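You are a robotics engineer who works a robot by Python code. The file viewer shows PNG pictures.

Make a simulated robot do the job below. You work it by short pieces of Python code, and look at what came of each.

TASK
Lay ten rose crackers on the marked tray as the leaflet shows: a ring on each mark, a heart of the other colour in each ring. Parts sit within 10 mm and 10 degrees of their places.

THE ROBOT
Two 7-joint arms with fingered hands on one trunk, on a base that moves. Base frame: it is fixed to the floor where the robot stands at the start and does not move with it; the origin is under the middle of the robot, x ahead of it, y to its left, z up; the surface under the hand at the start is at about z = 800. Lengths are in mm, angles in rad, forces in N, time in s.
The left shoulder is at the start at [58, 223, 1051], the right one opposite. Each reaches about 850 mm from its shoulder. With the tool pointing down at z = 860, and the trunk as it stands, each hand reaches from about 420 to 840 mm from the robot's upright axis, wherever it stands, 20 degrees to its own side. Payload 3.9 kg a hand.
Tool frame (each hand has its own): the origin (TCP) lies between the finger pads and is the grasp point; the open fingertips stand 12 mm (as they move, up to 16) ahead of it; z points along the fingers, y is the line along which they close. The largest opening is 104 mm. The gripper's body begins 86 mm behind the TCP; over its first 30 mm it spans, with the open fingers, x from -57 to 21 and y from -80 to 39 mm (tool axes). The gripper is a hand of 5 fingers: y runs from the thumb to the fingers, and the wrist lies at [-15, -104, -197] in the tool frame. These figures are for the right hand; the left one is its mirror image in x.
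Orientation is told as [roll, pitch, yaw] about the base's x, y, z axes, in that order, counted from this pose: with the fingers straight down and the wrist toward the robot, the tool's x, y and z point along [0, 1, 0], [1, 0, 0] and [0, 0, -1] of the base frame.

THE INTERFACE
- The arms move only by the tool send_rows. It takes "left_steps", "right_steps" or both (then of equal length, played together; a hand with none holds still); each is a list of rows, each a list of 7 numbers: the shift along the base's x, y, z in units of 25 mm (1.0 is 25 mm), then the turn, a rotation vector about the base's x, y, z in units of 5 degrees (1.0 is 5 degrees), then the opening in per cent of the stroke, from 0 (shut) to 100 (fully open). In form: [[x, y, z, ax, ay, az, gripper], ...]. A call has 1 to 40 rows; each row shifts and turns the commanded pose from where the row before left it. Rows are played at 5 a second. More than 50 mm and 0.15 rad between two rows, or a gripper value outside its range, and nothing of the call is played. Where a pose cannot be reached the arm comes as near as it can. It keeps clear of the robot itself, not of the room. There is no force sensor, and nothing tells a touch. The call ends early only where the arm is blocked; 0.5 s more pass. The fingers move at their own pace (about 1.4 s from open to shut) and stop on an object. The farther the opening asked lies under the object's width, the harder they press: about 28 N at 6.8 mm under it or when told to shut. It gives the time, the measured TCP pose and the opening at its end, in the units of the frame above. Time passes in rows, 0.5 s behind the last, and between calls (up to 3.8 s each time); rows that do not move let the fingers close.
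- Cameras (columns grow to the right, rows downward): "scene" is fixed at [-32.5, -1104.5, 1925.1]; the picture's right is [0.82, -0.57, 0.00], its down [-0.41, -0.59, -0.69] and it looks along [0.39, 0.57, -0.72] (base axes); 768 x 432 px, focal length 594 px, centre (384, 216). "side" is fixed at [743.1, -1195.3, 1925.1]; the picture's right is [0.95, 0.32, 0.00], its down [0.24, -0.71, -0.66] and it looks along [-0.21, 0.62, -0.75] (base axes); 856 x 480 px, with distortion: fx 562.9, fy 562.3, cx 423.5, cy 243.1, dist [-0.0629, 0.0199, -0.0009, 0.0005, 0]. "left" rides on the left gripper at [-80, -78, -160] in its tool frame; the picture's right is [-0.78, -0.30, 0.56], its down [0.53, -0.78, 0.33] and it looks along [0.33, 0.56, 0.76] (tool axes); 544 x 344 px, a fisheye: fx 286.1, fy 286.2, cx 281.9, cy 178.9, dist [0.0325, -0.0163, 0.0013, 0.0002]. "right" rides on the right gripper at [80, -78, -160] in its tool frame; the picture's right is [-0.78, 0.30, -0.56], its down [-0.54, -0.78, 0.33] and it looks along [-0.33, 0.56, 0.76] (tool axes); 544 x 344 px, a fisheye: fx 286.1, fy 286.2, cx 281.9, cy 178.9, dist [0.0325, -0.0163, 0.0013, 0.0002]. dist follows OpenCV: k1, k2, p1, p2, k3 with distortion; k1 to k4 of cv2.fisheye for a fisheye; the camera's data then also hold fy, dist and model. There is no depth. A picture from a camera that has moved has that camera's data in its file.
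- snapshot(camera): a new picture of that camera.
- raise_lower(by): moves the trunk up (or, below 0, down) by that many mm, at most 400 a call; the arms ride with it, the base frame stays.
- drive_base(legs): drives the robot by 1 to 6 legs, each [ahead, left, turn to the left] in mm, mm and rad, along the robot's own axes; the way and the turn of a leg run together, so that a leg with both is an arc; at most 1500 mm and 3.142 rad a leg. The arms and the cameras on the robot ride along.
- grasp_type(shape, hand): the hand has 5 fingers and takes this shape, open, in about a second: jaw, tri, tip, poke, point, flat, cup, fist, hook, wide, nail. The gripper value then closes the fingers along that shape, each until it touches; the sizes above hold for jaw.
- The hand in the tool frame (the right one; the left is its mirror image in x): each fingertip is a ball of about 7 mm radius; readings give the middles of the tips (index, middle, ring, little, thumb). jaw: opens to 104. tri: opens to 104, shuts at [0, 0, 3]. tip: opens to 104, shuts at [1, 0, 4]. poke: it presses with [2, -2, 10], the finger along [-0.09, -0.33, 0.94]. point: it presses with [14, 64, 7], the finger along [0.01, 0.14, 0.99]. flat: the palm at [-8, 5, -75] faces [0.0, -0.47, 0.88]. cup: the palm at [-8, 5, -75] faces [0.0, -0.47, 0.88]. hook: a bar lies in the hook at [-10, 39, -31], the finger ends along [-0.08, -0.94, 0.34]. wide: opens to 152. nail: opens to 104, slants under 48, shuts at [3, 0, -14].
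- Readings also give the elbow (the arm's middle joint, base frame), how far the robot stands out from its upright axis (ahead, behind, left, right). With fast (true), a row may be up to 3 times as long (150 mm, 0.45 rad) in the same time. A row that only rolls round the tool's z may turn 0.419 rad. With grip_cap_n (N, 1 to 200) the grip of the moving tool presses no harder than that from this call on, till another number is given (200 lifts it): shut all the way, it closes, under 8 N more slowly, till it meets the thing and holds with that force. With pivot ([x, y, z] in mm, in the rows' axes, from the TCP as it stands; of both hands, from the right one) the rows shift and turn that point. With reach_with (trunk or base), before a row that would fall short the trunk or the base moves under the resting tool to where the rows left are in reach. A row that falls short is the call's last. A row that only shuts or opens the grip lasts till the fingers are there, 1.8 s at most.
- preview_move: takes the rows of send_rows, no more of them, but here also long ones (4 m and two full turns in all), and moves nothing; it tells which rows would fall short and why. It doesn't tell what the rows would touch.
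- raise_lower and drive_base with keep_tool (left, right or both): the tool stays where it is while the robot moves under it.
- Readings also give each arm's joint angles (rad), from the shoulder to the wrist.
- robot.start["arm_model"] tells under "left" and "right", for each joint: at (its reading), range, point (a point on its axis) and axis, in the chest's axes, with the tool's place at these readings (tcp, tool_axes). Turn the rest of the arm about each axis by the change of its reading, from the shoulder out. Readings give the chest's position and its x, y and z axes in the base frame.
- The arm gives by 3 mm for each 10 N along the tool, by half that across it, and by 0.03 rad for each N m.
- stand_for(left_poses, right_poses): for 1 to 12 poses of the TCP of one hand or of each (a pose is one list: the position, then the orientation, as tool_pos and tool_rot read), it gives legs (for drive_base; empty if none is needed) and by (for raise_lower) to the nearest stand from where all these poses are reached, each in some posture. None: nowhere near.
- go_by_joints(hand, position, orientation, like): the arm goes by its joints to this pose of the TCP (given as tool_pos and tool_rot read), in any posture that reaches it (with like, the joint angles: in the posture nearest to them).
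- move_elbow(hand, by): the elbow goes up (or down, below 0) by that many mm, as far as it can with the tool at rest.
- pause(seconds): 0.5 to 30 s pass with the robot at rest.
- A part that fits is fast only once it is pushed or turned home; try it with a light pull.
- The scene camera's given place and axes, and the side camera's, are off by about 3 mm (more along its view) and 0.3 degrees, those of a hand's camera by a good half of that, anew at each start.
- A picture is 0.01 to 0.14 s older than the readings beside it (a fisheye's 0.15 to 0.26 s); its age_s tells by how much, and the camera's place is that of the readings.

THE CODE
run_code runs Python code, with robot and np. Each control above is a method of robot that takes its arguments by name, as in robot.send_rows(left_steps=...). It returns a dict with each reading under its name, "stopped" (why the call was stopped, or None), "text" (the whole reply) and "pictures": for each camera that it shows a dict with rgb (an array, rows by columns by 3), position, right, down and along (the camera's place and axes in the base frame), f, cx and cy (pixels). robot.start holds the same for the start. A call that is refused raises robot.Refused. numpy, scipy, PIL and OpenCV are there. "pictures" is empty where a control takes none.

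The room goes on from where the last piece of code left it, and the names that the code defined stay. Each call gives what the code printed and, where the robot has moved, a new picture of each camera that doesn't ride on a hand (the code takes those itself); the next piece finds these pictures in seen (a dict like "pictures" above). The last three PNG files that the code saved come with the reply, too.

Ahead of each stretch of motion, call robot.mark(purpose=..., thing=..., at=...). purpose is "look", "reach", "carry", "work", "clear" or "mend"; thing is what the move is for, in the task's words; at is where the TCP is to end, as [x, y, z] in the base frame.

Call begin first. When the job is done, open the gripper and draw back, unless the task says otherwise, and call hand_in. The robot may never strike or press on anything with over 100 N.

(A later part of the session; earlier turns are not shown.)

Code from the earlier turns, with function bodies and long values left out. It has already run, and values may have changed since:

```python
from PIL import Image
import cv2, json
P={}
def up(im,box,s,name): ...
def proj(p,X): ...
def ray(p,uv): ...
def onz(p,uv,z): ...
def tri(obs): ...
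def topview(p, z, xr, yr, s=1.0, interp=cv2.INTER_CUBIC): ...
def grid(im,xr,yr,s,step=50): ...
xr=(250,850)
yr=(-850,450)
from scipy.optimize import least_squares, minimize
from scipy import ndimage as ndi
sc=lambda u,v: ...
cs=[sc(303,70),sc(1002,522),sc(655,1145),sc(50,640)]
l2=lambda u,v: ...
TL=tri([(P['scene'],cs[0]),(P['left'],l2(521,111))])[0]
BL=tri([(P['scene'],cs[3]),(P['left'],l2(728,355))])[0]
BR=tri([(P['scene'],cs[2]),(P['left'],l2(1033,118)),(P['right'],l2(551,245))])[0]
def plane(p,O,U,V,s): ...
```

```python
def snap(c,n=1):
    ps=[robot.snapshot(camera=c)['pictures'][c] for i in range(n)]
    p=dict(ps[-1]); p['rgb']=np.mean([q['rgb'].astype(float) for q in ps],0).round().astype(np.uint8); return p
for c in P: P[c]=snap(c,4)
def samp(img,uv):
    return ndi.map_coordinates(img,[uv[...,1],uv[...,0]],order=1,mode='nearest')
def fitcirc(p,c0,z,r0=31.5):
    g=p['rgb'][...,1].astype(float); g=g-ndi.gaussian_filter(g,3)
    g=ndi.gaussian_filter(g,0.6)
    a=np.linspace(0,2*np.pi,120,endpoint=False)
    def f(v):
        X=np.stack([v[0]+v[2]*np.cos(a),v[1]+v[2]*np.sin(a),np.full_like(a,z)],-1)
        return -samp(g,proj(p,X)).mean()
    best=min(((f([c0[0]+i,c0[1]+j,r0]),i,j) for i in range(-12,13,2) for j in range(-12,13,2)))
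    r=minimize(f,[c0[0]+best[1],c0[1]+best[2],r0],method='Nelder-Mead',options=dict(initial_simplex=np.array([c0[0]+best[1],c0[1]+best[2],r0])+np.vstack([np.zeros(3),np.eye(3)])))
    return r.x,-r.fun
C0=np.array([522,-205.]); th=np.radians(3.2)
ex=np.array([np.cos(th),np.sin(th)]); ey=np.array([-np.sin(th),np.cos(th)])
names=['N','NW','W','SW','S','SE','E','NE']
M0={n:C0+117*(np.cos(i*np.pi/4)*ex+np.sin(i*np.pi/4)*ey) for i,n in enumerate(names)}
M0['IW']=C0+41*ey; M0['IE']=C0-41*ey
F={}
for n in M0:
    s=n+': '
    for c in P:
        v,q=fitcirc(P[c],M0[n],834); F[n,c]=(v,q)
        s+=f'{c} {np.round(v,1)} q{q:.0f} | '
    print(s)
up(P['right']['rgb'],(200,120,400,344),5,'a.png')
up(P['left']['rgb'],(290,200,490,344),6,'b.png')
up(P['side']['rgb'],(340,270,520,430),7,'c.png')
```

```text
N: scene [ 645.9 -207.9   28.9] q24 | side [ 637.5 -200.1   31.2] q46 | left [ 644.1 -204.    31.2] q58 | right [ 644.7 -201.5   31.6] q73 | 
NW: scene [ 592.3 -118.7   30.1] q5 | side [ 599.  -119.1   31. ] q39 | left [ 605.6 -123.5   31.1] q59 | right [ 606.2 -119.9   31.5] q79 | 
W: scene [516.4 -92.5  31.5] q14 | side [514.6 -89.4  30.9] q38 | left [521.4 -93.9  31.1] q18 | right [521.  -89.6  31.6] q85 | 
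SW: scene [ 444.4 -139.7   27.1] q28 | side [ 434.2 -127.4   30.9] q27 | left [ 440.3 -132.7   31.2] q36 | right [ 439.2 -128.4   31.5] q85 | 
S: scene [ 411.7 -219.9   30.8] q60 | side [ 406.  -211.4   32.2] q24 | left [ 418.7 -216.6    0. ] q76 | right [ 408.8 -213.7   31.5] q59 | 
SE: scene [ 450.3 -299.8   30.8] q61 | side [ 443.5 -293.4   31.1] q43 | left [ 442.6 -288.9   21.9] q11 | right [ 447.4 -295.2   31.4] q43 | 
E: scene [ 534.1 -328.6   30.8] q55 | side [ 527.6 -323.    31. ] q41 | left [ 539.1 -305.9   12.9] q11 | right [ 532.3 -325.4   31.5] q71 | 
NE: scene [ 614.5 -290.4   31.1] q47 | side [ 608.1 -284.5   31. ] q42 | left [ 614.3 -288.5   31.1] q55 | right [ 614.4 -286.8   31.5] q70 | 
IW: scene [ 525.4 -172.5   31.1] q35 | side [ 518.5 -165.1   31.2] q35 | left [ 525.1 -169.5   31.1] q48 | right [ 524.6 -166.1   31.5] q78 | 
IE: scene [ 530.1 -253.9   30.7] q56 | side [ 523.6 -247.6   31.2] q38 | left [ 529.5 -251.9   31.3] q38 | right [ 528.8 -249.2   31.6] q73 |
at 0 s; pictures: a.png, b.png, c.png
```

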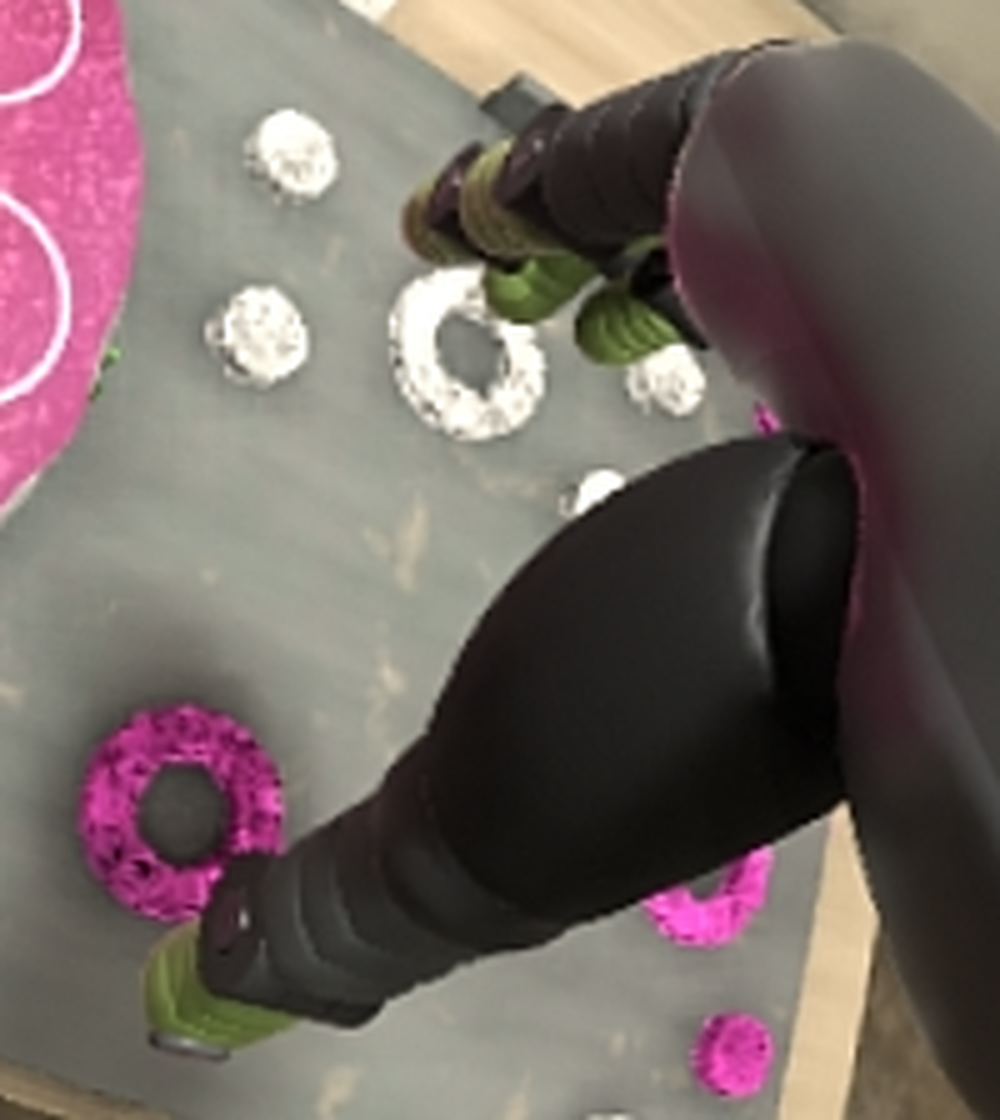

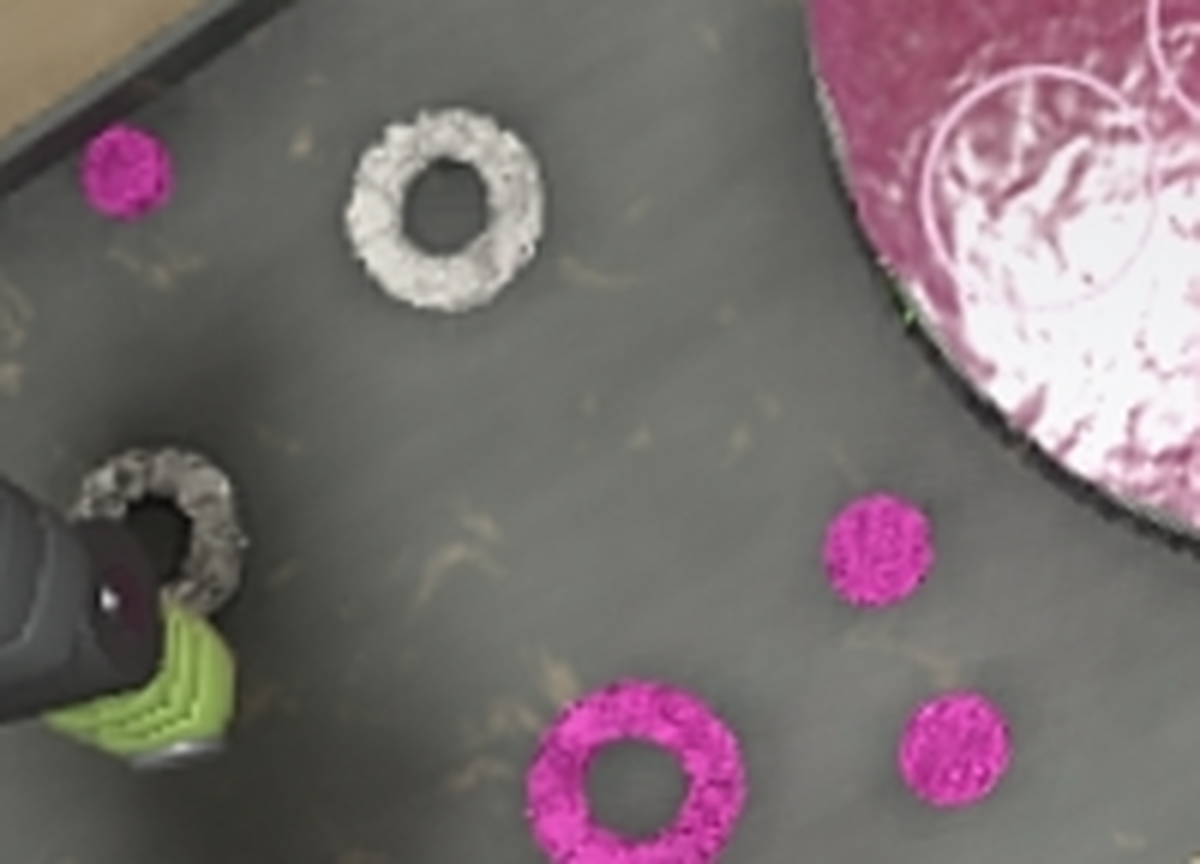

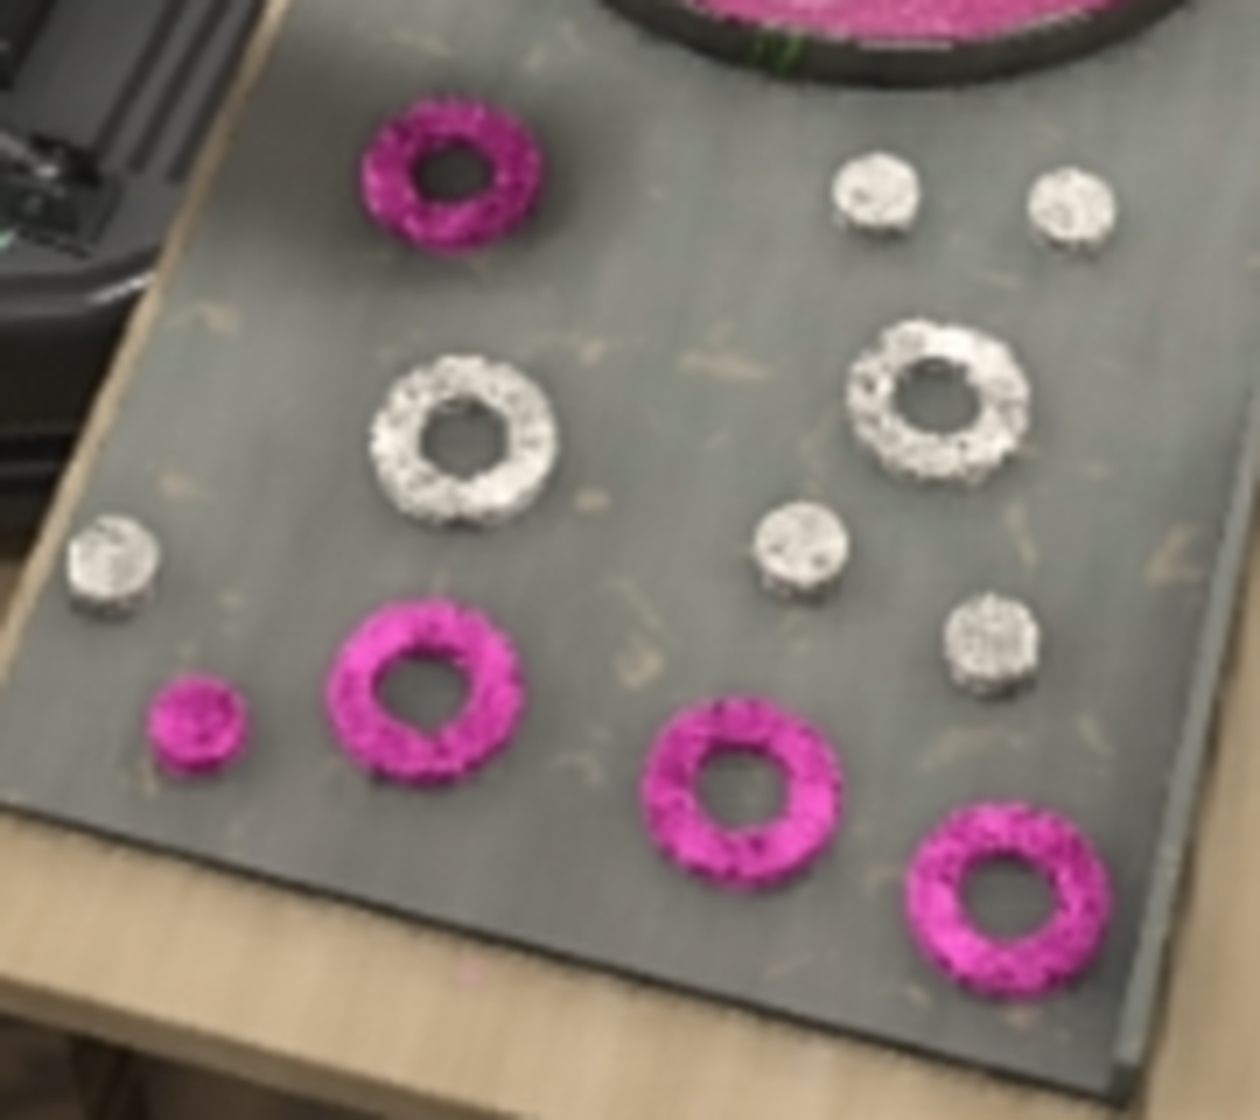

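```python
from scipy.spatial.transform import Rotation as Rot
parts0={'PR1':(400,205),'PR2':(430,78),'PR3':(440,-452),'PR4':(502,-643),'PR5':(607,-643),'PR6':(695,-650),
'WR1':(555,188),'WR2':(608,60),'WR3':(483,-552),'WR4':(626,-488),
'WH1':(603,272),'WH2':(650,-397),'WH3':(585,-412),'WH4':(600,-554),'WH5':(668,-568),'WH6':(393,-633),
'PH1':(673,150),'PH2':(458,-8),'PH3':(398,-6),'PH4':(440,-677)}
def feat(p,col):
    im=p['rgb'].astype(float)
    if col=='P': return (im[...,0]+im[...,2])/2-im[...,1]
    return im.min(-1)
def blob(p,name,c,z=808,s=3,half=None):
    half=half or (48 if name[1]=='R' else 30)
    xs=c[0]+np.arange(-half,half,1/s); ys=c[1]+np.arange(-half,half,1/s)
    X,Y=np.meshgrid(xs,ys,indexing='ij')
    uv=proj(p,np.stack([X,Y,np.full_like(X,z)],-1))
    H,W=p['rgb'].shape[:2]
    if uv[...,0].min()<-8 or uv[...,1].min()<-8 or uv[...,0].max()>W+8 or uv[...,1].max()>H+8: return None
    f=samp(feat(p,name[0]),uv)
    bg=np.median(np.r_[f[0],f[-1],f[:,0],f[:,-1]]); fg=np.percentile(f,90)
    m=f>bg+(0.5 if name[0]=='P' else 0.3)*(fg-bg)
    m=ndi.binary_closing(m,iterations=4)
    mf=ndi.binary_fill_holes(m); lab,n=ndi.label(mf)
    if n==0: return None
    k=np.argmax(ndi.sum(mf,lab,range(1,n+1)))+1; mf=lab==k
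    pts=np.stack([X[mf],Y[mf]],-1); cen=pts.mean(0); ev=np.linalg.eigvalsh(np.cov(pts.T))
    hole=(mf&~m).sum()/s/s
    return cen,4*np.sqrt(ev),2*np.sqrt(hole/np.pi)
B={}
for n,c0 in parts0.items():
    s=n+': '
    for c in P:
        b=blob(P[c],n,c0)
        if b is None: continue
        B[n,c]=b; s+=f'{c} {np.round(b[0],1)} d{np.round(b[1],1)} h{b[2]:.1f} | '
    print(s)
```

```text
PR1: scene [401.2 206.1] d[59.1 68.5] h19.3 | side [392.  219.2] d[61.8 68.5] h18.8 | 
PR2: scene [431.4  74.2] d[59.9 68.1] h24.2 | side [423.   85.7] d[61.1 68.4] h21.3 | 
PR3: scene [ 445.9 -453.4] d[61.2 65.1] h26.6 | side [ 436.8 -448.4] d[62.1 64.2] h26.3 | right [ 442.6 -451.4] d[56.7 65.6] h29.4 | 
PR4: scene [ 507.4 -643.5] d[61.4 63.2] h27.8 | side [ 498.1 -639.7] d[61.  63.2] h28.6 | right [ 489.3 -658.3] d[28.2 71.4] h0.0 | 
PR5: scene [ 611.9 -643.8] d[61. 64.] h28.1 | side [ 603.3 -640.4] d[61.6 62.8] h28.8 | right [ 629.5 -607.5] d[32.8 60.9] h5.6 | 
PR6: scene [ 700.3 -651.4] d[60.6 65.3] h27.1 | side [ 690.6 -648.6] d[60.8 62.9] h28.8 | right [ 720.  -653.1] d[ 37.6 114.7] h3.8 | 
WR1: scene [573.6 188.3] d[ 44.7 117.3] h5.5 | side [552.1 196.7] d[63.5 80.6] h5.9 | left [569.2 179.1] d[35.1 73.4] h0.0 | 
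WR2: scene [627.   67.9] d[30.  64.7] h0.0 | side [602.6  66.7] d[63.2 66.7] h28.0 | left [611.2  59.5] d[61.1 63.6] h30.8 | right [613.7  67.2] d[61.8 69.7] h30.2 | 
WR3: scene [ 488.1 -552.4] d[61.7 63.1] h30.1 | side [ 477.7 -547.5] d[62. 63.] h31.1 | right [ 506.  -512.4] d[16.5 61.7] h0.0 | 
WR4: scene [ 631.5 -486.2] d[60.2 63.7] h30.4 | side [ 622.3 -481.4] d[60.8 61.4] h30.6 | right [ 626. -489.] d[65.7 75. ] h2.7 | 
WH1: scene [602.9 274.8] d[41.2 59.1] h0.0 | side [596.4 284.4] d[32.2 37.9] h0.0 | left [583.  261.7] d[19.2 39.1] h0.0 | 
WH2: scene [ 657.2 -396.5] d[30.3 32.6] h0.0 | side [ 644.8 -391. ] d[30.8 30.9] h0.0 | right [ 658.  -402.5] d[31.8 32.3] h0.0 | 
WH3: scene [ 592.2 -412.5] d[28.9 33. ] h0.0 | side [ 579.1 -406.9] d[30.3 31.1] h0.0 | right [ 590.5 -418.9] d[30.6 31.3] h0.0 | 
WH4: scene [ 607.7 -554.4] d[30.4 32.5] h0.0 | side [ 595.  -549.8] d[29.9 31.4] h0.0 | right [ 617.3 -548.3] d[34.7 48.2] h0.0 | 
WH5: scene [ 675.6 -568. ] d[30.1 33. ] h0.0 | side [ 662.5 -563.4] d[29.9 32.3] h0.0 | right [ 661.1 -573. ] d[41.6 69. ] h8.8 | 
WH6: scene [ 398.5 -632.9] d[30.1 33.7] h0.0 | side [ 385.7 -627.7] d[29.7 31.1] h0.0 | 
PH1: scene [675.1 148.1] d[31.3 43. ] h0.0 | side [666.9 160.2] d[30.7 39.7] h0.0 | left [677.2 152. ] d[30.1 35.6] h0.0 | 
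PH2: scene [472.  -20.3] d[17.1 33. ] h0.0 | side [457.8 -10.3] d[33.2 71.1] h0.0 | left [460.4 -10.3] d[29.4 29.8] h0.0 | 
PH3: scene [400.6   0.8] d[18.9 36.3] h0.0 | side [393.4   3.3] d[29.9 38.6] h0.0 | left [400.9  -6.5] d[29.7 30.3] h0.0 | 
PH4: scene [ 446.1 -678.1] d[29.2 34.4] h0.0 | side [ 434.9 -674.4] d[30.3 32.9] h0.0 | right [ 438.9 -685.7] d[30.4 40.3] h0.0 |
at 0 s; pictures: none, as the robot has not moved
```

```python
def adj(p,v):
    R=Rot.from_rotvec(v[3:]).as_matrix(); q=dict(p); q['position']=p['position']+v[:3]
    for k in ['right','down','along']: q[k]=R@p[k]
    return q
obs=[]
for (n,c),(v,q) in F.items():
    if q>=34 and 30.5<v[2]<31.8: obs.append((n,c,proj(P[c],[v[0],v[1],834]),0.25))
good={'scene':'PR1 PR2 PR3 PR4 PR5 PR6 WR3 WR4 WH2 WH3 WH4 WH5 WH6 PH1 PH4','side':'PR1 PR2 PR3 PR4 PR5 PR6 WR2 WR3 WR4 WH1 WH2 WH3 WH4 WH5 WH6 PH1 PH3 PH4','left':'WR2 PH1 PH2 PH3','right':'WR2 WH2 WH3 PH4'}
for c in good:
    for n in good[c].split():
        b=B[n,c]; obs.append((n,c,proj(P[c],[*b[0],808]),0.35 if n[0]=='P' else 0.6))
pn=sorted({o[0] for o in obs}); cams=list(P)
kind=lambda n: 0 if n in M0 else (1 if n[1]=='R' else 2)
def res(x):
    Q={c:adj(P[c],x[6*i:6*i+6]) for i,c in enumerate(cams)}
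    zs=x[24:27]; xy=x[27:].reshape(-1,2); r=[]
    for n,c,uv,s in obs: r+=list((proj(Q[c],[*xy[pn.index(n)],zs[kind(n)]])-uv)/s)
    for i,c in enumerate(cams):
        k=1 if i<2 else .55
        r+=list(x[6*i:6*i+3]/(3*k))+list(x[6*i+3:6*i+6]/(np.radians(.3)*k))
    return np.array(r)
x0=np.r_[np.zeros(24),834,808,810,np.array([M0[n] if n in M0 else parts0[n] for n in pn],float).ravel()]
S=least_squares(res,x0,loss='soft_l1',x_scale='jac'); x=S.x
cov=np.linalg.inv(S.jac.T@S.jac)
print('z tray, ring mid, heart mid',x[24:27],np.sqrt(np.diag(cov))[24:29],'rms',np.sqrt((S.fun**2).mean()))
for i,c in enumerate(cams): print(c,np.round(x[6*i:6*i+3],1),np.round(np.degrees(x[6*i+3:6*i+6]),2))
CAMADJ={c:x[6*i:6*i+6].copy() for i,c in enumerate(cams)}
XY={n:x[27:].reshape(-1,2)[i].copy() for i,n in enumerate(pn)}
for n in pn: print(n,np.round(XY[n],1))
PA={c:adj(P[c],CAMADJ[c]) for c in P}
up(P['side']['rgb'],(260,200,460,400),5,'a.png')
up(P['scene']['rgb'],(100,250,420,432),4,'b.png')
```

```text
z tray, ring mid, heart mid [838.48546248 815.24708952 818.80716558] [1.92928067 2.17216344 2.14237125 1.80820074 1.40151994] rms 0.360638102224016
scene [-1.  -1.1  1. ] [ 0.3   0.16 -0.13]
side [-0.3  2.4  0. ] [-0.07 -0.04 -0.15]
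left [-1.  -0.1  0.4] [-0.08  0.03 -0.07]
right [ 1.8 -0.2 -0.8] [-0.2   0.06  0.13]
E [ 531.3 -326. ]
IE [ 527.5 -251.1]
IW [ 523.1 -169.3]
N [ 641.1 -203.9]
NE [ 611.6 -287.8]
NW [ 603.  -123.8]
PH1 [671.3 146.5]
PH2 [459.1 -11.9]
PH3 [400.8  -8.2]
PH4 [ 439.3 -677.6]
PR1 [399.4 209.2]
PR2 [429.4  76.8]
PR3 [ 441.4 -452.2]
PR4 [ 501.7 -642.1]
PR5 [ 605.9 -642.9]
PR6 [ 692.9 -651.1]
S [ 409.3 -216.3]
SE [ 447.6 -296.5]
SW [ 439.  -132.6]
W [519.2 -94.3]
WH1 [602.3 268.8]
WH2 [ 649.4 -399.2]
WH3 [ 584.5 -415.2]
WH4 [ 599.1 -555.4]
WH5 [ 666.  -569.1]
WH6 [ 391.7 -632.4]
WR2 [607.8  57.1]
WR3 [ 482.3 -551. ]
WR4 [ 625.6 -485.5]
at 0 s; pictures: a.png, b.png
```

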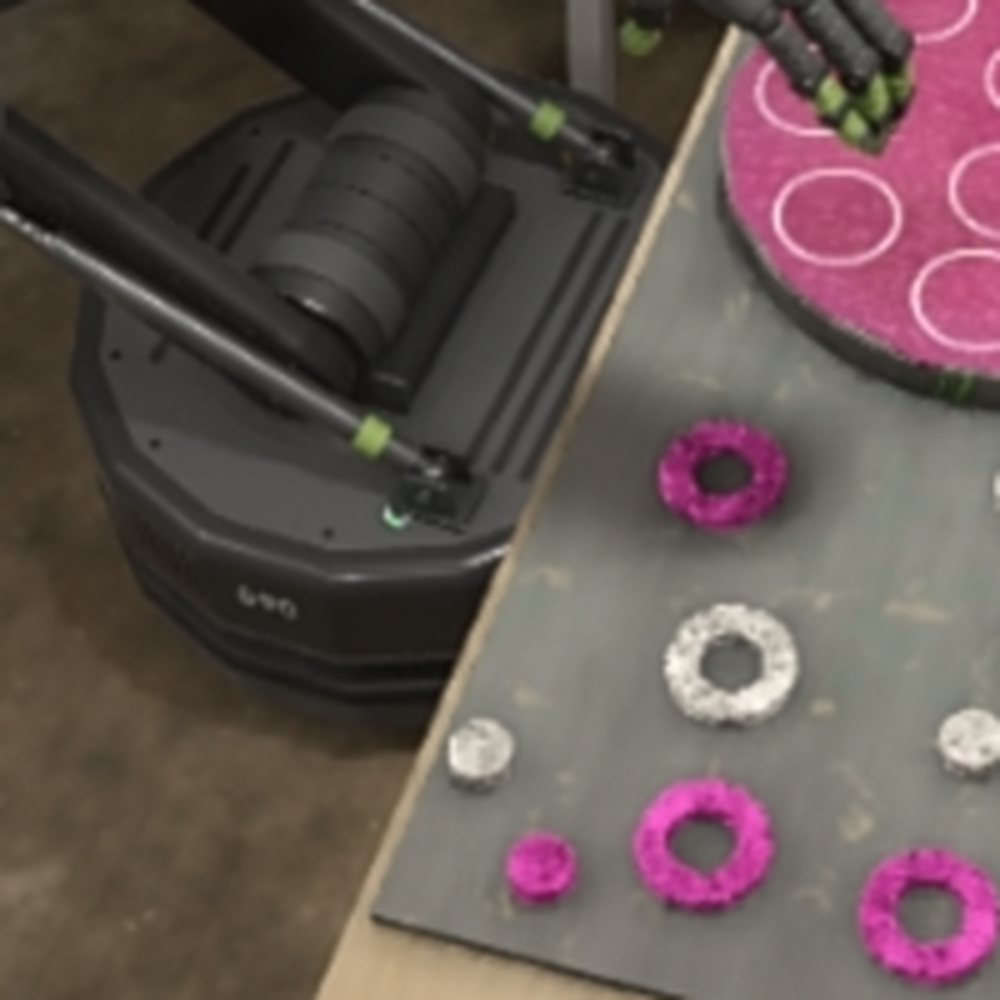

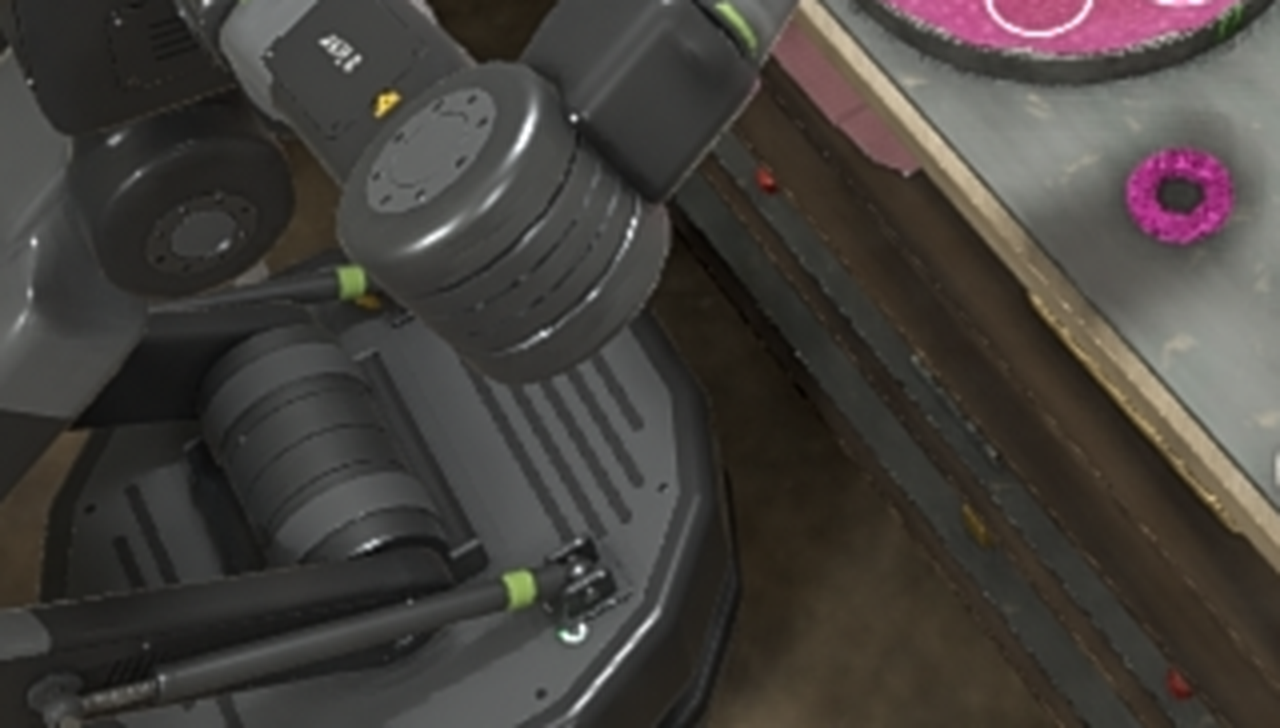

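```python
AM=robot.start['arm_model']
R0=np.array([[0,1,0],[1,0,0],[0,0,-1]],float).T   # columns: tool axes in base
def Rtool(rpy): return Rot.from_euler('xyz',rpy).as_matrix()@R0
def fk(h,q,cp,cA):
    m=AM[h]; R=np.eye(3); t=np.zeros(3); pts=[]
    for i in range(7):
        a=np.array(m['axis'][i]); p=np.array(m['point'][i]); pts.append(R@p+t)
        Ri=Rot.from_rotvec(a/np.linalg.norm(a)*(q[i]-m['at'][i])).as_matrix()
        t=R@(p-Ri@p)+t; R=R@Ri
    C=np.array(cA).T
    return cp+C@(R@np.array(m['tcp'])+t), C@R@np.array(m['tool_axes']).T, [cp+C@p for p in pts]
st=robot.start; cp0=np.array(st['chest position']); cA0=np.array(st['chest axes'])
for h in ['left','right']:
    f=fk(h,st[h+'_joint angles'],cp0,cA0); print(f[0],st[h+'_tool_pos'],np.round(f[2][3]),np.round(f[2][5]))
def ik(h,pos,R,q0,cp,cA,w=0.02):
    rg=np.array(AM[h]['range']); q0=np.clip(q0,rg[:,0]+.06,rg[:,1]-.06)
    def r(q):
        p,Rq,_=fk(h,q,cp,cA)
        return np.r_[(p-pos)/100,Rot.from_matrix(Rq@R.T).as_rotvec()*3,w*(q-q0)]
    s=least_squares(r,q0,bounds=(rg[:,0]+.05,rg[:,1]-.05),max_nfev=60)
    return s.x,np.linalg.norm(s.fun[:3])*100,np.linalg.norm(s.fun[3:6])/3
XY['WR1']=np.array([557.,188.])
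for uv in [(100+735/4,250+590/4),(100+700/4,250+400/4)]:
    print('base edge',onz(PA['scene'],uv,150),onz(PA['scene'],uv,250))
def pose(n,z,yaw): return [float(XY[n][0]),float(XY[n][1]),z,0,0,float(np.radians(yaw))]
L=[pose('PH1',818,-80),pose('WH1',818,0),pose('PR1',818,0),pose('PH3',818,0),pose('N',848,0),pose('W',848,0),pose('S',848,0),pose('SW',848,0)]
Rr=[pose('PR6',818,-45),pose('WH5',818,0),pose('WH6',818,0),pose('S',848,0),pose('NW',848,0),pose('SW',848,0),pose('SE',848,0),pose('IW',848,0)]
r=robot.stand_for(left_poses=L,right_poses=Rr); print(r['text'])
```

```text
[ 530.10950321   34.5954754  1150.40045647] [531.8, 33.7, 1148.6] [ 342.  298. 1195.] [ 426.   50. 1348.]
[ 436.42567034 -375.96280512 1024.51711195] [438.1, -378.2, 1022.0] [  65. -527. 1176.] [ 332. -391. 1222.]
base edge [[ 207.70609312 -175.47812212  150.        ]] [[ 194.12262578 -227.84872625  250.        ]]
base edge [[265.52181916  -3.6971816  150.        ]] [[248.68309194 -65.73974942 250.        ]]
legs: None
by: None
at 0 s; pictures: scene, side
```

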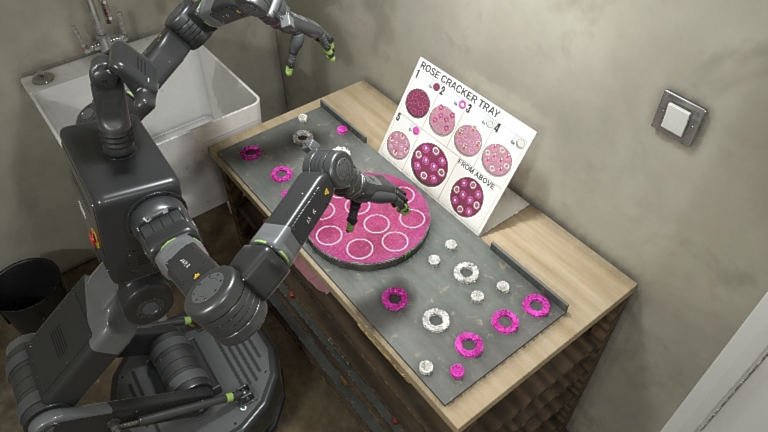

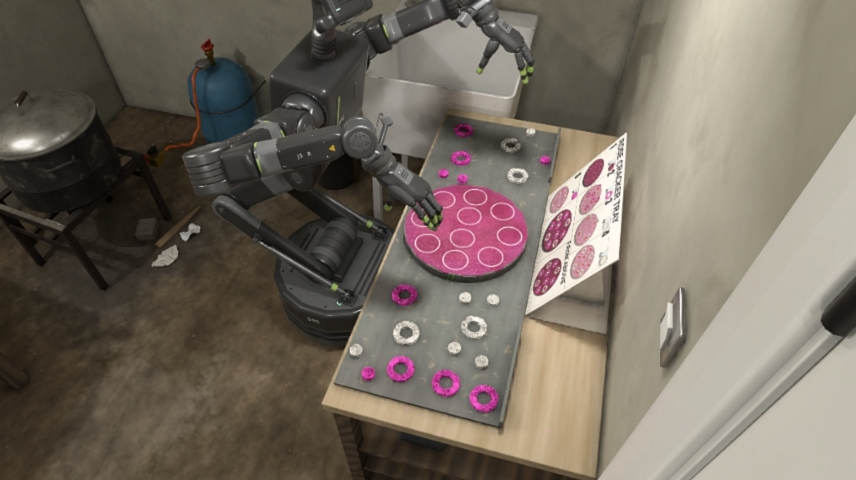

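```python
import time
qR=np.array(st['right_joint angles']); qL=np.array(st['left_joint angles'])
def table(h,ns,cp,cA,yaws,q0):
    for n in ns:
        z=848 if n in M0 else 818; s=f'{h[0]} {n:4s}'
        for y in yaws:
            q,e,er=ik(h,np.r_[XY[n],z],Rtool([0,0,np.radians(y)]),q0,cp,cA,0.01)
            s+=f' {y:4d}:'+(f'{q[3]:.2f}' if e<1 and er<.01 else ' -- ')
        print(s)
t=time.time()
cp=cp0+np.array([0,-200,0])
table('right','PR3 PR4 PR5 PR6 WH2 WH5 WH6 PH4 N NW W SW S SE E IW'.split(),cp,cA0,[-90,-60,-45,-30,0,30,60,90],qR)
table('left','PR1 PR2 WR1 WR2 WH1 PH1 PH2 PH3 N NW W SW S E IW'.split(),cp,cA0,[-90,-60,-30,0,30,60,75,90],qR)
print(time.time()-t)
```

```text
r PR3   -90:1.99  -60:2.19  -45:2.27  -30:2.32    0:2.33   30:2.22   60:2.02   90:1.81
r PR4   -90:1.70  -60:1.88  -45:1.92  -30:1.93    0:1.84   30:1.63   60:1.36   90:1.07
r PR5   -90:1.18  -60:1.42  -45:1.49  -30:1.51    0:1.42   30:1.18   60:0.75   90: -- 
r PR6   -90: --   -60: --   -45:0.98  -30:1.01    0:0.90   30: --    60: --    90: -- 
r WH2   -90: --   -60: --   -45: --   -30: --     0: --    30:1.38   60: --    90: -- 
r WH5   -90: --   -60: --   -45:1.27  -30:1.32    0:1.28   30:1.04   60: --    90: -- 
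r WH6   -90:2.14  -60:2.28  -45:2.31  -30:2.31    0:2.20   30:2.00   60:1.78   90:1.59
r PH4   -90:1.91  -60:2.05  -45:2.08  -30:2.07    0:1.95   30:1.73   60:1.48   90:1.24
r N     -90: --   -60: --   -45: --   -30: --     0: --    30: --    60: --    90: -- 
r NW    -90: --   -60: --   -45: --   -30: --     0: --    30: --    60: --    90: -- 
r W     -90: --   -60: --   -45: --   -30: --     0: --    30: --    60: --    90: -- 
r SW    -90: --   -60: --   -45: --   -30: --     0: --    30: --    60: --    90: -- 
r S     -90: --   -60: --   -45: --   -30: --     0: --    30: --    60:2.17   90: -- 
r SE    -90: --   -60: --   -45: --   -30: --     0:2.26   30:2.23   60:2.09   90:1.87
r E     -90: --   -60: --   -45: --   -30: --     0:1.98   30:1.93   60:1.75   90:1.50
r IW    -90: --   -60: --   -45: --   -30: --     0: --    30: --    60: --    90: -- 
l PR1   -90:1.63  -60:1.83  -30:2.05    0:2.23   30:2.33   60:2.29   75:2.22   90:2.14
l PR2   -90:1.82  -60:2.03  -30:2.23    0:2.36   30:2.36   60:2.24   75:2.15   90:2.05
l WR1   -90:0.92  -60:1.27  -30:1.55    0:1.75   30:1.80   60:1.71   75:1.62   90:1.49
l WR2   -90: --   -60:1.28  -30:1.55    0:1.68   30:1.67   60: --    75: --    90: -- 
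l WH1   -90: --   -60:0.61  -30:1.10    0:1.37   30:1.47   60:1.40   75:1.30   90:1.16
l PH1   -90: --   -60: --   -30:1.05    0:1.28   30:1.31   60: --    75: --    90: -- 
l PH2   -90:1.80  -60:2.02  -30:2.20    0:2.28   30:2.23   60: --    75: --    90: -- 
l PH3   -90:2.03  -60:2.23  -30:2.41    0: --    30:2.43   60: --    75: --    90: -- 
l N     -90: --   -60: --   -30: --     0: --    30: --    60: --    75: --    90: -- 
l NW    -90: --   -60: --   -30: --     0: --    30: --    60: --    75: --    90: -- 
l W     -90:1.56  -60:1.80  -30:1.97    0:2.01   30: --    60: --    75: --    90: -- 
l SW    -90:1.90  -60:2.11  -30:2.24    0: --    30: --    60: --    75: --    90: -- 
l S     -90: --   -60: --   -30: --     0: --    30: --    60: --    75: --    90: -- 
l E     -90: --   -60: --   -30: --     0: --    30: --    60: --    75: --    90: -- 
l IW    -90: --   -60: --   -30: --     0: --    30: --    60: --    75: --    90: -- 
35.60563516616821
at 0 s; pictures: none, as the robot has not moved
```

```python
def rod(a,t):
    K=np.array([[0,-a[2],a[1]],[a[2],0,-a[0]],[-a[1],a[0],0]]); return np.eye(3)+np.sin(t)*K+(1-np.cos(t))*K@K
AMn={h:{k:np.array(v,float) for k,v in AM[h].items()} for h in AM}
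for h in AMn: AMn[h]['axis']/=np.linalg.norm(AMn[h]['axis'],axis=1,keepdims=True)
def fkj(h,q,cp,cA):
    m=AMn[h]; C=np.array(cA).T; R=C.copy(); t=np.array(cp,float); ps=[];ax=[]
    for i in range(7):
        a=m['axis'][i]; p=m['point'][i]; ps.append(R@p+t); ax.append(R@a)
        Ri=rod(a,q[i]-m['at'][i]); t=R@(p-Ri@p)+t; R=R@Ri
    X=R@m['tcp']+t; ps=np.array(ps); ax=np.array(ax)
    return X,R@m['tool_axes'].T,ps,np.vstack([np.cross(ax,X-ps).T/300,ax.T])
def ik2(h,pos,R,q0,cp,cA,it=80,mg=0.05):
    rg=AMn[h]['range']; lo=rg[:,0]+mg; hi=rg[:,1]-mg; q=np.clip(q0,lo,hi)
    for i in range(it):
        X,Rq,ps,J=fkj(h,q,cp,cA); e=np.r_[(pos-X)/300,cv2.Rodrigues(R@Rq.T)[0].ravel()]
        if np.linalg.norm(e)<5e-4: break
        e=e*min(1,0.3/np.linalg.norm(e))
        for k in range(2):
            dq=J.T@np.linalg.solve(J@J.T+2e-3*np.eye(6),e)
            bad=((q>=hi)&(dq>0))|((q<=lo)&(dq<0))
            if not bad.any(): break
            J=J.copy(); J[:,bad]=0
        q=np.clip(q+dq,lo,hi)
    return q,np.linalg.norm(pos-X),np.linalg.norm(cv2.Rodrigues(R@Rq.T)[0]),ps
def table(h,ns,cp,cA,yaws,q0):
    for n in ns:
        z=848 if n in M0 else 818; s=f'{h[0]} {n:4s}'
        for y in yaws:
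            q,e,er,ps=ik2(h,np.r_[XY[n],z],Rtool([0,0,np.radians(y)]),q0,cp,cA)
            s+=f' {y:4d}:'+(f'{q[3]:.2f}' if e<1 and er<.01 else ' -- ')
        print(s)
t=time.time()
table('right','PR3 PR4 PR5 PR6 WH2 WH5 WH6 PH4 N NW W SW S SE E IW'.split(),cp,cA0,[-90,-60,-45,-30,0,30,60,90],qR)
table('left','PR1 PR2 WR1 WR2 WH1 PH1 PH2 PH3 N NW W SW S E IW'.split(),cp,cA0,[-90,-60,-30,0,30,60,75,90],qR)
print(time.time()-t)
print(np.round(ik2('right',np.r_[XY['N'],848],Rtool([0,0,0]),qR,cp,cA0)[0],2))
```

```text
r PR3   -90:1.99  -60:2.19  -45:2.27  -30:2.32    0:2.33   30:2.22   60:2.02   90:1.81
r PR4   -90:1.70  -60:1.88  -45:1.93  -30:1.93    0:1.84   30:1.63   60:1.36   90:1.07
r PR5   -90:1.18  -60:1.42  -45:1.49  -30:1.51    0:1.42   30:1.18   60: --    90: -- 
r PR6   -90: --   -60: --   -45:0.98  -30:1.01    0:0.90   30: --    60: --    90: -- 
r WH2   -90: --   -60: --   -45: --   -30: --     0: --    30:1.38   60: --    90: -- 
r WH5   -90: --   -60: --   -45:1.27  -30:1.32    0:1.28   30:1.04   60: --    90: -- 
r WH6   -90:2.14  -60:2.28  -45:2.31  -30:2.31    0:2.20   30:2.00   60:1.78   90:1.59
r PH4   -90:1.91  -60:2.05  -45:2.08  -30:2.07    0:1.95   30:1.73   60:1.48   90:1.24
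r N     -90: --   -60: --   -45: --   -30: --     0: --    30: --    60: --    90: -- 
r NW    -90: --   -60: --   -45: --   -30: --     0: --    30: --    60: --    90: -- 
r W     -90: --   -60: --   -45: --   -30: --     0: --    30: --    60: --    90: -- 
r SW    -90: --   -60: --   -45: --   -30: --     0: --    30: --    60: --    90: -- 
r S     -90: --   -60: --   -45: --   -30: --     0: --    30: --    60:2.17   90: -- 
r SE    -90: --   -60: --   -45: --   -30: --     0:2.26   30:2.23   60:2.09   90:1.87
r E     -90: --   -60: --   -45: --   -30: --     0:1.98   30:1.93   60:1.75   90:1.50
r IW    -90: --   -60: --   -45: --   -30: --     0: --    30: --    60: --    90: -- 
l PR1   -90:1.63  -60:1.83  -30:2.05    0:2.23   30:2.33   60:2.29   75:2.23   90:2.14
l PR2   -90:1.82  -60:2.03  -30:2.23    0:2.36   30:2.37   60:2.24   75:2.15   90:2.05
l WR1   -90:0.92  -60:1.27  -30:1.55    0:1.75   30:1.80   60:1.71   75:1.62   90:1.49
l WR2   -90: --   -60:1.28  -30:1.55    0:1.68   30:1.67   60: --    75: --    90: -- 
l WH1   -90: --   -60: --   -30:1.10    0:1.37   30:1.47   60:1.40   75:1.30   90:1.16
l PH1   -90: --   -60: --   -30:1.05    0:1.28   30:1.31   60: --    75: --    90: -- 
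l PH2   -90:1.80  -60:2.02  -30:2.20    0:2.28   30:2.23   60: --    75: --    90: -- 
l PH3   -90:2.03  -60:2.23  -30:2.41    0: --    30:2.43   60: --    75: --    90: -- 
l N     -90: --   -60: --   -30: --     0: --    30: --    60: --    75: --    90: -- 
l NW    -90: --   -60: --   -30: --     0: --    30: --    60: --    75: --    90: -- 
l W     -90:1.56  -60:1.80  -30:1.97    0:2.01   30: --    60: --    75: --    90: -- 
l SW    -90:1.90  -60:2.11  -30:2.24    0: --    30: --    60: --    75: --    90: -- 
l S     -90: --   -60: --   -30: --     0: --    30: --    60: --    75: --    90: -- 
l E     -90: --   -60: --   -30: --     0: --    30: --    60: --    75: --    90: -- 
l IW    -90: --   -60: --   -30: --     0: --    30: --    60: --    75: --    90: -- 
8.761718988418579
[-1.1   2.52  1.19  1.8   1.07 -0.9   1.4 ]
at 0 s; pictures: none, as the robot has not moved
```

```python
table('right','PR3 PR4 PR5 PR6 WH2 WH5 WH6 PH4 N NW W SW S SE E IW'.split(),cp,cA0,[-90,-60,-45,-30,0,30,60,90],np.array([1.3,0.8,-1.2,1.8,-1.0,1.2,-1.5]))
table('left','PR1 PR2 WR1 WR2 WH1 PH1 PH2 PH3 N NW W SW S E IW'.split(),cp,cA0,[-90,-60,-30,0,30,60,75,90],np.array([1.3,0.8,-1.2,1.8,-1.0,1.2,-1.5]))
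rng=np.random.default_rng(0)
for n in ['N','PR3','PR6','SW']:
    sols=[]
    for k in range(40):
        rg=AMn['right']['range']; q,e,er,ps=ik2('right',np.r_[XY[n],840],Rtool([0,0,0]),rng.uniform(rg[:,0],rg[:,1]),cp,cA0)
        if e<1 and er<.01: sols.append((ps[3][2],q,ps[3]))
    print(n)
    for s in sorted(sols,key=lambda s:s[0])[::2]: print(np.round(s[1],2),np.round(s[2]))
```

```text
r PR3   -90:1.99  -60:2.19  -45:2.27  -30:2.32    0:2.33   30:2.22   60: --    90: -- 
r PR4   -90:1.70  -60:1.88  -45:1.92  -30:1.93    0:1.84   30: --    60:1.36   90: -- 
r PR5   -90:1.18  -60:1.42  -45:1.49  -30:1.51    0:1.43   30: --    60: --    90: -- 
r PR6   -90: --   -60:0.86  -45:0.97  -30:1.01    0: --    30: --    60: --    90: -- 
r WH2   -90:0.84  -60:1.23  -45:1.36  -30:1.45    0:1.50   30: --    60: --    90: -- 
r WH5   -90:0.80  -60:1.17  -45:1.27  -30:1.32    0:1.28   30: --    60: --    90: -- 
r WH6   -90:2.14  -60:2.28  -45:2.31  -30:2.31    0:2.20   30:2.00   60:1.78   90: -- 
r PH4   -90:1.91  -60:2.05  -45:2.08  -30:2.07    0:1.95   30:1.73   60:1.48   90: -- 
r N     -90: --   -60:0.76  -45:0.99  -30:1.15    0:1.33   30:1.31   60: --    90: -- 
r NW    -90: --   -60: --   -45:0.88  -30:1.08    0:1.31   30:1.34   60: --    90: -- 
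r W     -90: --   -60:1.00  -45:1.19  -30:1.35    0:1.56   30:1.63   60:1.53   90: -- 
r SW    -90:1.22  -60:1.49  -45:1.63  -30:1.75    0:1.93   30:2.00   60:1.93   90: -- 
r S     -90:1.64  -60:1.87  -45:1.98  -30:2.08    0:2.23   30:2.27   60:2.17   90: -- 
r SE    -90:1.72  -60:1.95  -45:2.06  -30:2.15    0:2.26   30:2.23   60:2.09   90: -- 
r E     -90:1.44  -60:1.70  -45:1.81  -30:1.90    0:1.99   30:1.93   60: --    90: -- 
r IW    -90:0.97  -60:1.31  -45:1.46  -30:1.59    0:1.76   30:1.79   60:1.66   90: -- 
l PR1   -90: --   -60:1.83  -30:2.05    0:2.23   30:2.33   60:2.29   75:2.22   90:2.14
l PR2   -90: --   -60: --   -30:2.23    0:2.36   30:2.36   60:2.24   75:2.15   90:2.05
l WR1   -90: --   -60: --   -30: --     0:1.75   30:1.80   60:1.71   75:1.62   90:1.49
l WR2   -90: --   -60: --   -30: --     0:1.68   30:1.67   60:1.50   75:1.37   90:1.21
l WH1   -90: --   -60: --   -30: --     0:1.37   30:1.47   60:1.40   75:1.30   90:1.16
l PH1   -90: --   -60: --   -30: --     0:1.28   30:1.31   60:1.15   75:0.99   90:0.76
l PH2   -90: --   -60: --   -30:2.20    0:2.28   30:2.23   60:2.07   75:1.96   90:1.85
l PH3   -90: --   -60: --   -30:2.41    0: --    30:2.43   60:2.27   75:2.17   90:2.07
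l N     -90: --   -60: --   -30:1.30    0:1.31   30:1.13   60:0.72   75: --    90: -- 
l NW    -90: --   -60: --   -30:1.59    0:1.64   30:1.52   60:1.26   75:1.09   90:0.88
l W     -90: --   -60: --   -30:1.97    0:2.01   30:1.92   60:1.71   75:1.58   90:1.45
l SW    -90: --   -60:2.11  -30:2.24    0:2.24   30:2.12   60:1.92   75:1.80   90:1.69
l S     -90: --   -60:2.12  -30:2.21    0:2.16   30:1.99   60:1.77   75:1.65   90:1.54
l E     -90: --   -60:1.43  -30:1.53    0:1.45   30:1.22   60: --    75: --    90: -- 
l IW    -90: --   -60: --   -30:1.89    0:1.89   30:1.75   60:1.52   75:1.37   90:1.22
N
[ 1.03 -0.35 -0.21  1.33 -0.29 -1.62  0.28] [ 303. -307.  866.]
[ 1.26  0.06 -0.83  1.33 -2.78  1.6  -2.36] [ 355. -427.  913.]
[ 1.45  0.18 -1.16  1.33 -2.5   1.49 -2.15] [ 372. -463.  965.]
[ 1.53  0.2  -1.29  1.33 -2.39  1.43 -2.08] [ 376. -471.  989.]
[ 1.9   0.2  -1.87  1.33  1.16 -1.11  1.3 ] [ 379. -471. 1097.]
[ 2.22 -0.01 -2.43  1.33  1.61 -0.7   1.39] [ 355. -408. 1189.]
[ 2.26 -0.05 -2.51  1.33  1.69 -0.64  1.39] [ 349. -394. 1198.]
PR3
[ 0.6   0.6  -0.15  2.34  0.59 -1.93  0.54] [ 189. -607.  813.]
[ 0.62  0.68 -0.2   2.34  0.64 -1.88  0.62] [ 187. -627.  828.]
[ 0.63  0.71 -0.22  2.34  0.65 -1.86  0.64] [ 186. -634.  834.]
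[ 1.18  1.19 -0.99  2.34  0.89 -1.43  1.07] [ 180. -721.  987.]
[ 2.12  1.21 -2.05  2.34 -2.19  1.15 -1.84] [ 185. -724. 1091.]
[ 2.35  1.14 -2.32  2.34  0.95 -1.05  1.37] [ 188. -716. 1125.]
[ 2.45  1.1  -2.44  2.34  0.95 -1.    1.42] [ 189. -710. 1143.]
[ 2.5   1.07 -2.51  2.34  0.95 -0.96  1.45] [ 191. -705. 1156.]
[ 2.5   1.06 -2.52  2.34 -2.19  0.96 -1.69] [ 191. -705. 1156.]
[-0.51  2.19  0.45  2.34 -2.21  0.84 -1.58] [ 196. -685. 1193.]
[-0.37  2.48  0.19  2.34  0.79 -0.6   1.88] [ 209. -622. 1264.]
PR6
[ 1.23  0.42  0.12  0.91 -2.81  1.41  2.79] [ 328. -559.  924.]
[ 1.37  0.14  0.76  0.91 -0.28 -1.42 -0.68] [ 363. -484.  948.]
[ 1.3   0.69 -0.52  0.91  0.87 -1.24 -0.09] [ 299. -625.  956.]
[ 1.49  0.05  1.08  0.91 -0.58 -1.35 -0.84] [ 376. -457.  980.]
[ 1.44  0.8  -0.94  0.91  1.15 -1.11  0.  ] [ 290. -648.  991.]
[ 1.92  0.83 -2.04  0.91  1.86 -0.75  0.03] [ 289. -653. 1085.]
[ 1.95  0.06  2.11  0.91 -1.5  -0.92 -1.11] [ 378. -460. 1110.]
[1.98 0.08 2.19 0.91 1.56 0.88 2.03] [ 376. -466. 1119.]
[-0.99  2.49  0.41  0.91 -0.54  0.54  2.9 ] [ 308. -616. 1140.]
[-0.98  2.52  0.35  0.91 -0.44  0.52  2.85] [ 311. -610. 1145.]
[2.1  0.19 2.52 0.91 1.19 0.71 2.07] [ 362. -498. 1148.]
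SW
[ 1.37  0.09 -1.29  1.93 -2.53  1.95 -1.65] [ 366. -433.  939.]
[ 1.53  0.12 -1.42  1.93 -2.39  1.85 -1.51] [ 378. -443.  985.]
[ 1.83  0.12 -1.7   1.93 -2.15  1.59 -1.3 ] [ 384. -444. 1079.]
[ 1.96  0.1  -1.82  1.93  1.08 -1.47  1.91] [ 378. -436. 1120.]
[ 2.37 -0.09 -2.17  1.93  1.32 -1.02  2.1 ] [ 326. -378. 1234.]
[ 2.67 -0.35 -2.41  1.93  1.53 -0.6   2.18] [ 249. -298. 1286.]
at 0 s; pictures: none, as the robot has not moved
```

```python
def prev(h,cur,Rc,wps,off=np.zeros(3)):
    rows=[]; p=np.array(cur,float); R=Rc
    for (x,y,z,yaw) in wps:
        t=np.array([x,y,z],float)+off; Rt=Rtool([0,0,np.radians(yaw)])
        rows.append([*((t-p)/25),*(np.degrees(Rot.from_matrix(Rt@R.T).as_rotvec())/5),80]); p=t; R=Rt
    r=robot.preview_move(**{h+'_steps':[[float(v) for v in r] for r in rows]})
    return r['text']
w=lambda n,z,yaw:(XY[n][0],XY[n][1],z,yaw)
off=np.array([0,200.,0])
print(prev('right',st['right_tool_pos'],Rtool(st['right_tool_rot']),[w('PR3',825,0),w('IW',850,0),w('PR4',825,0),w('IE',850,0),w('PR6',825,-55),w('NE',850,0),w('N',850,0),w('S',850,10),w('SW',850,10),w('WH6',825,0)],off))
print(prev('left',st['left_tool_pos'],Rtool(st['left_tool_rot']),[w('PR2',825,0),w('NW',850,0),w('PR1',825,0),w('SW',850,-10),w('WR1',825,0),w('N',850,0),w('WH1',825,0),w('PH1',825,80),w('N',850,0),w('PH3',825,-30),w('S',850,-20)],off))
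```

```text
right hand would fall short: row 2, 3, 4, 5, 6, 7, 8, 9, 10 (row 2: joint 1, 2 at its end (1 is at the shoulder); short by 121.0 mm and 0.0 rad; another posture of the arm reaches the last pose; with reach_with the robot looks for a place from which the rows are in reach)
right fingertips at the last pose, as now bent (base frame): [[449.0, -424.0, 825.0], [450.0, -441.0, 824.0], [450.0, -458.0, 828.0], [448.0, -473.0, 847.0], [332.0, -430.0, 825.0]]
every row is in reach
left fingertips at the last pose, as now bent (base frame): [[461.0, -41.0, 848.0], [467.0, -26.0, 847.0], [474.0, -10.0, 851.0], [476.0, 5.0, 870.0], [353.0, 5.0, 849.0]]
at 0 s; pictures: scene, side
```

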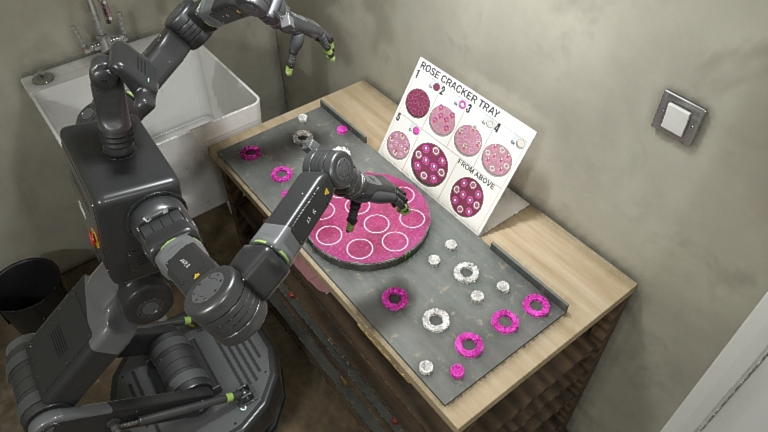

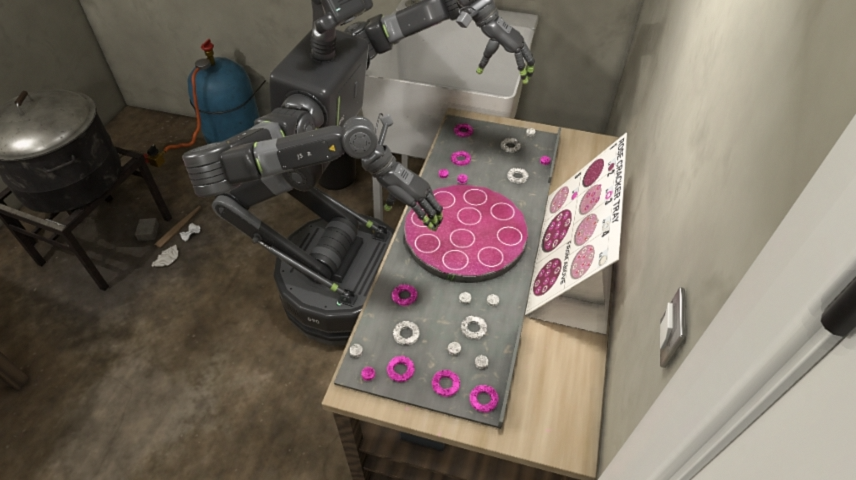

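```python
def show(r,keys=None):
    for k,v in r.items():
        if k in('text','pictures'): continue
        if keys is None or any(s in k for s in keys): print(k,v)
robot.mark(purpose='reach',thing='pink ring',at=[532,-166,1149])
r=robot.drive_base(legs=[[0,-200,0]]); show(r,['stopped','pos','rot','robot x','chest'])
r=robot.grasp_type(shape='tri',hand='left'); show(r); S_=r
PL1=snap('left',3); PR1_=snap('right',3)
up(PL1['rgb'],(0,0,544,344),2,'l.png'); up(PR1_['rgb'],(0,0,544,344),2,'r.png')
```

```text
stopped None
left_tool_pos [531.2, -169.2, 1148.7]
left_tool_rot [0.002, 0.0, 0.001]
right_tool_pos [436.9, -579.2, 1023.0]
right_tool_rot [0.002, 0.003, 0.0]
robot x, y, heading [2.8, -203.3, 0.001]
chest position [20.6, -203.0, 1055.6]
chest axes [[0.9858, 0.0002, -0.1678], [0.0, 1.0, 0.0012], [0.1678, -0.0012, 0.9858]]
stopped None
time_s 3.3
left_tool_pos [531.6, -167.6, 1149.3]
left_tool_rot [0.002, 0.0, 0.001]
left_gripper_width 102.2
left_shape tri
left_fingertips [[-8.9, 58.3, 2.8], [8.8, 58.9, 3.9], [24.7, -6.5, -53.3], [36.9, -8.7, -57.0], [0.1, -59.0, 1.7]]
left_joint angles [2.185, 0.288, -1.22, 1.424, -1.81, 1.827, -2.07]
left_elbow [341.2, 97.0, 1197.0]
right_tool_pos [438.5, -579.0, 1022.7]
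right_tool_rot [0.002, 0.003, 0.0]
right_gripper_width 103.9
right_shape jaw
right_fingertips [[6.3, 57.5, 1.7], [-11.3, 59.0, 4.0], [-27.5, 59.3, 0.4], [-43.3, 56.6, -18.8], [0.2, -59.7, 1.4]]
right_joint angles [0.262, 1.943, 0.251, 2.04, 1.721, -1.141, 0.583]
right_elbow [64.6, -729.2, 1175.7]
trunk travel left (down, up) [-175.0, 216.0]
robot x, y, heading [2.8, -203.2, 0.001]
stands out [608.0, 424.0, 371.0, 606.0]
chest position [20.6, -203.4, 1055.6]
chest axes [[0.9858, 0.0003, -0.1678], [0.0, 1.0, 0.0017], [0.1678, -0.0016, 0.9858]]
at 3 s; pictures: scene, side, l.png, r.png
```

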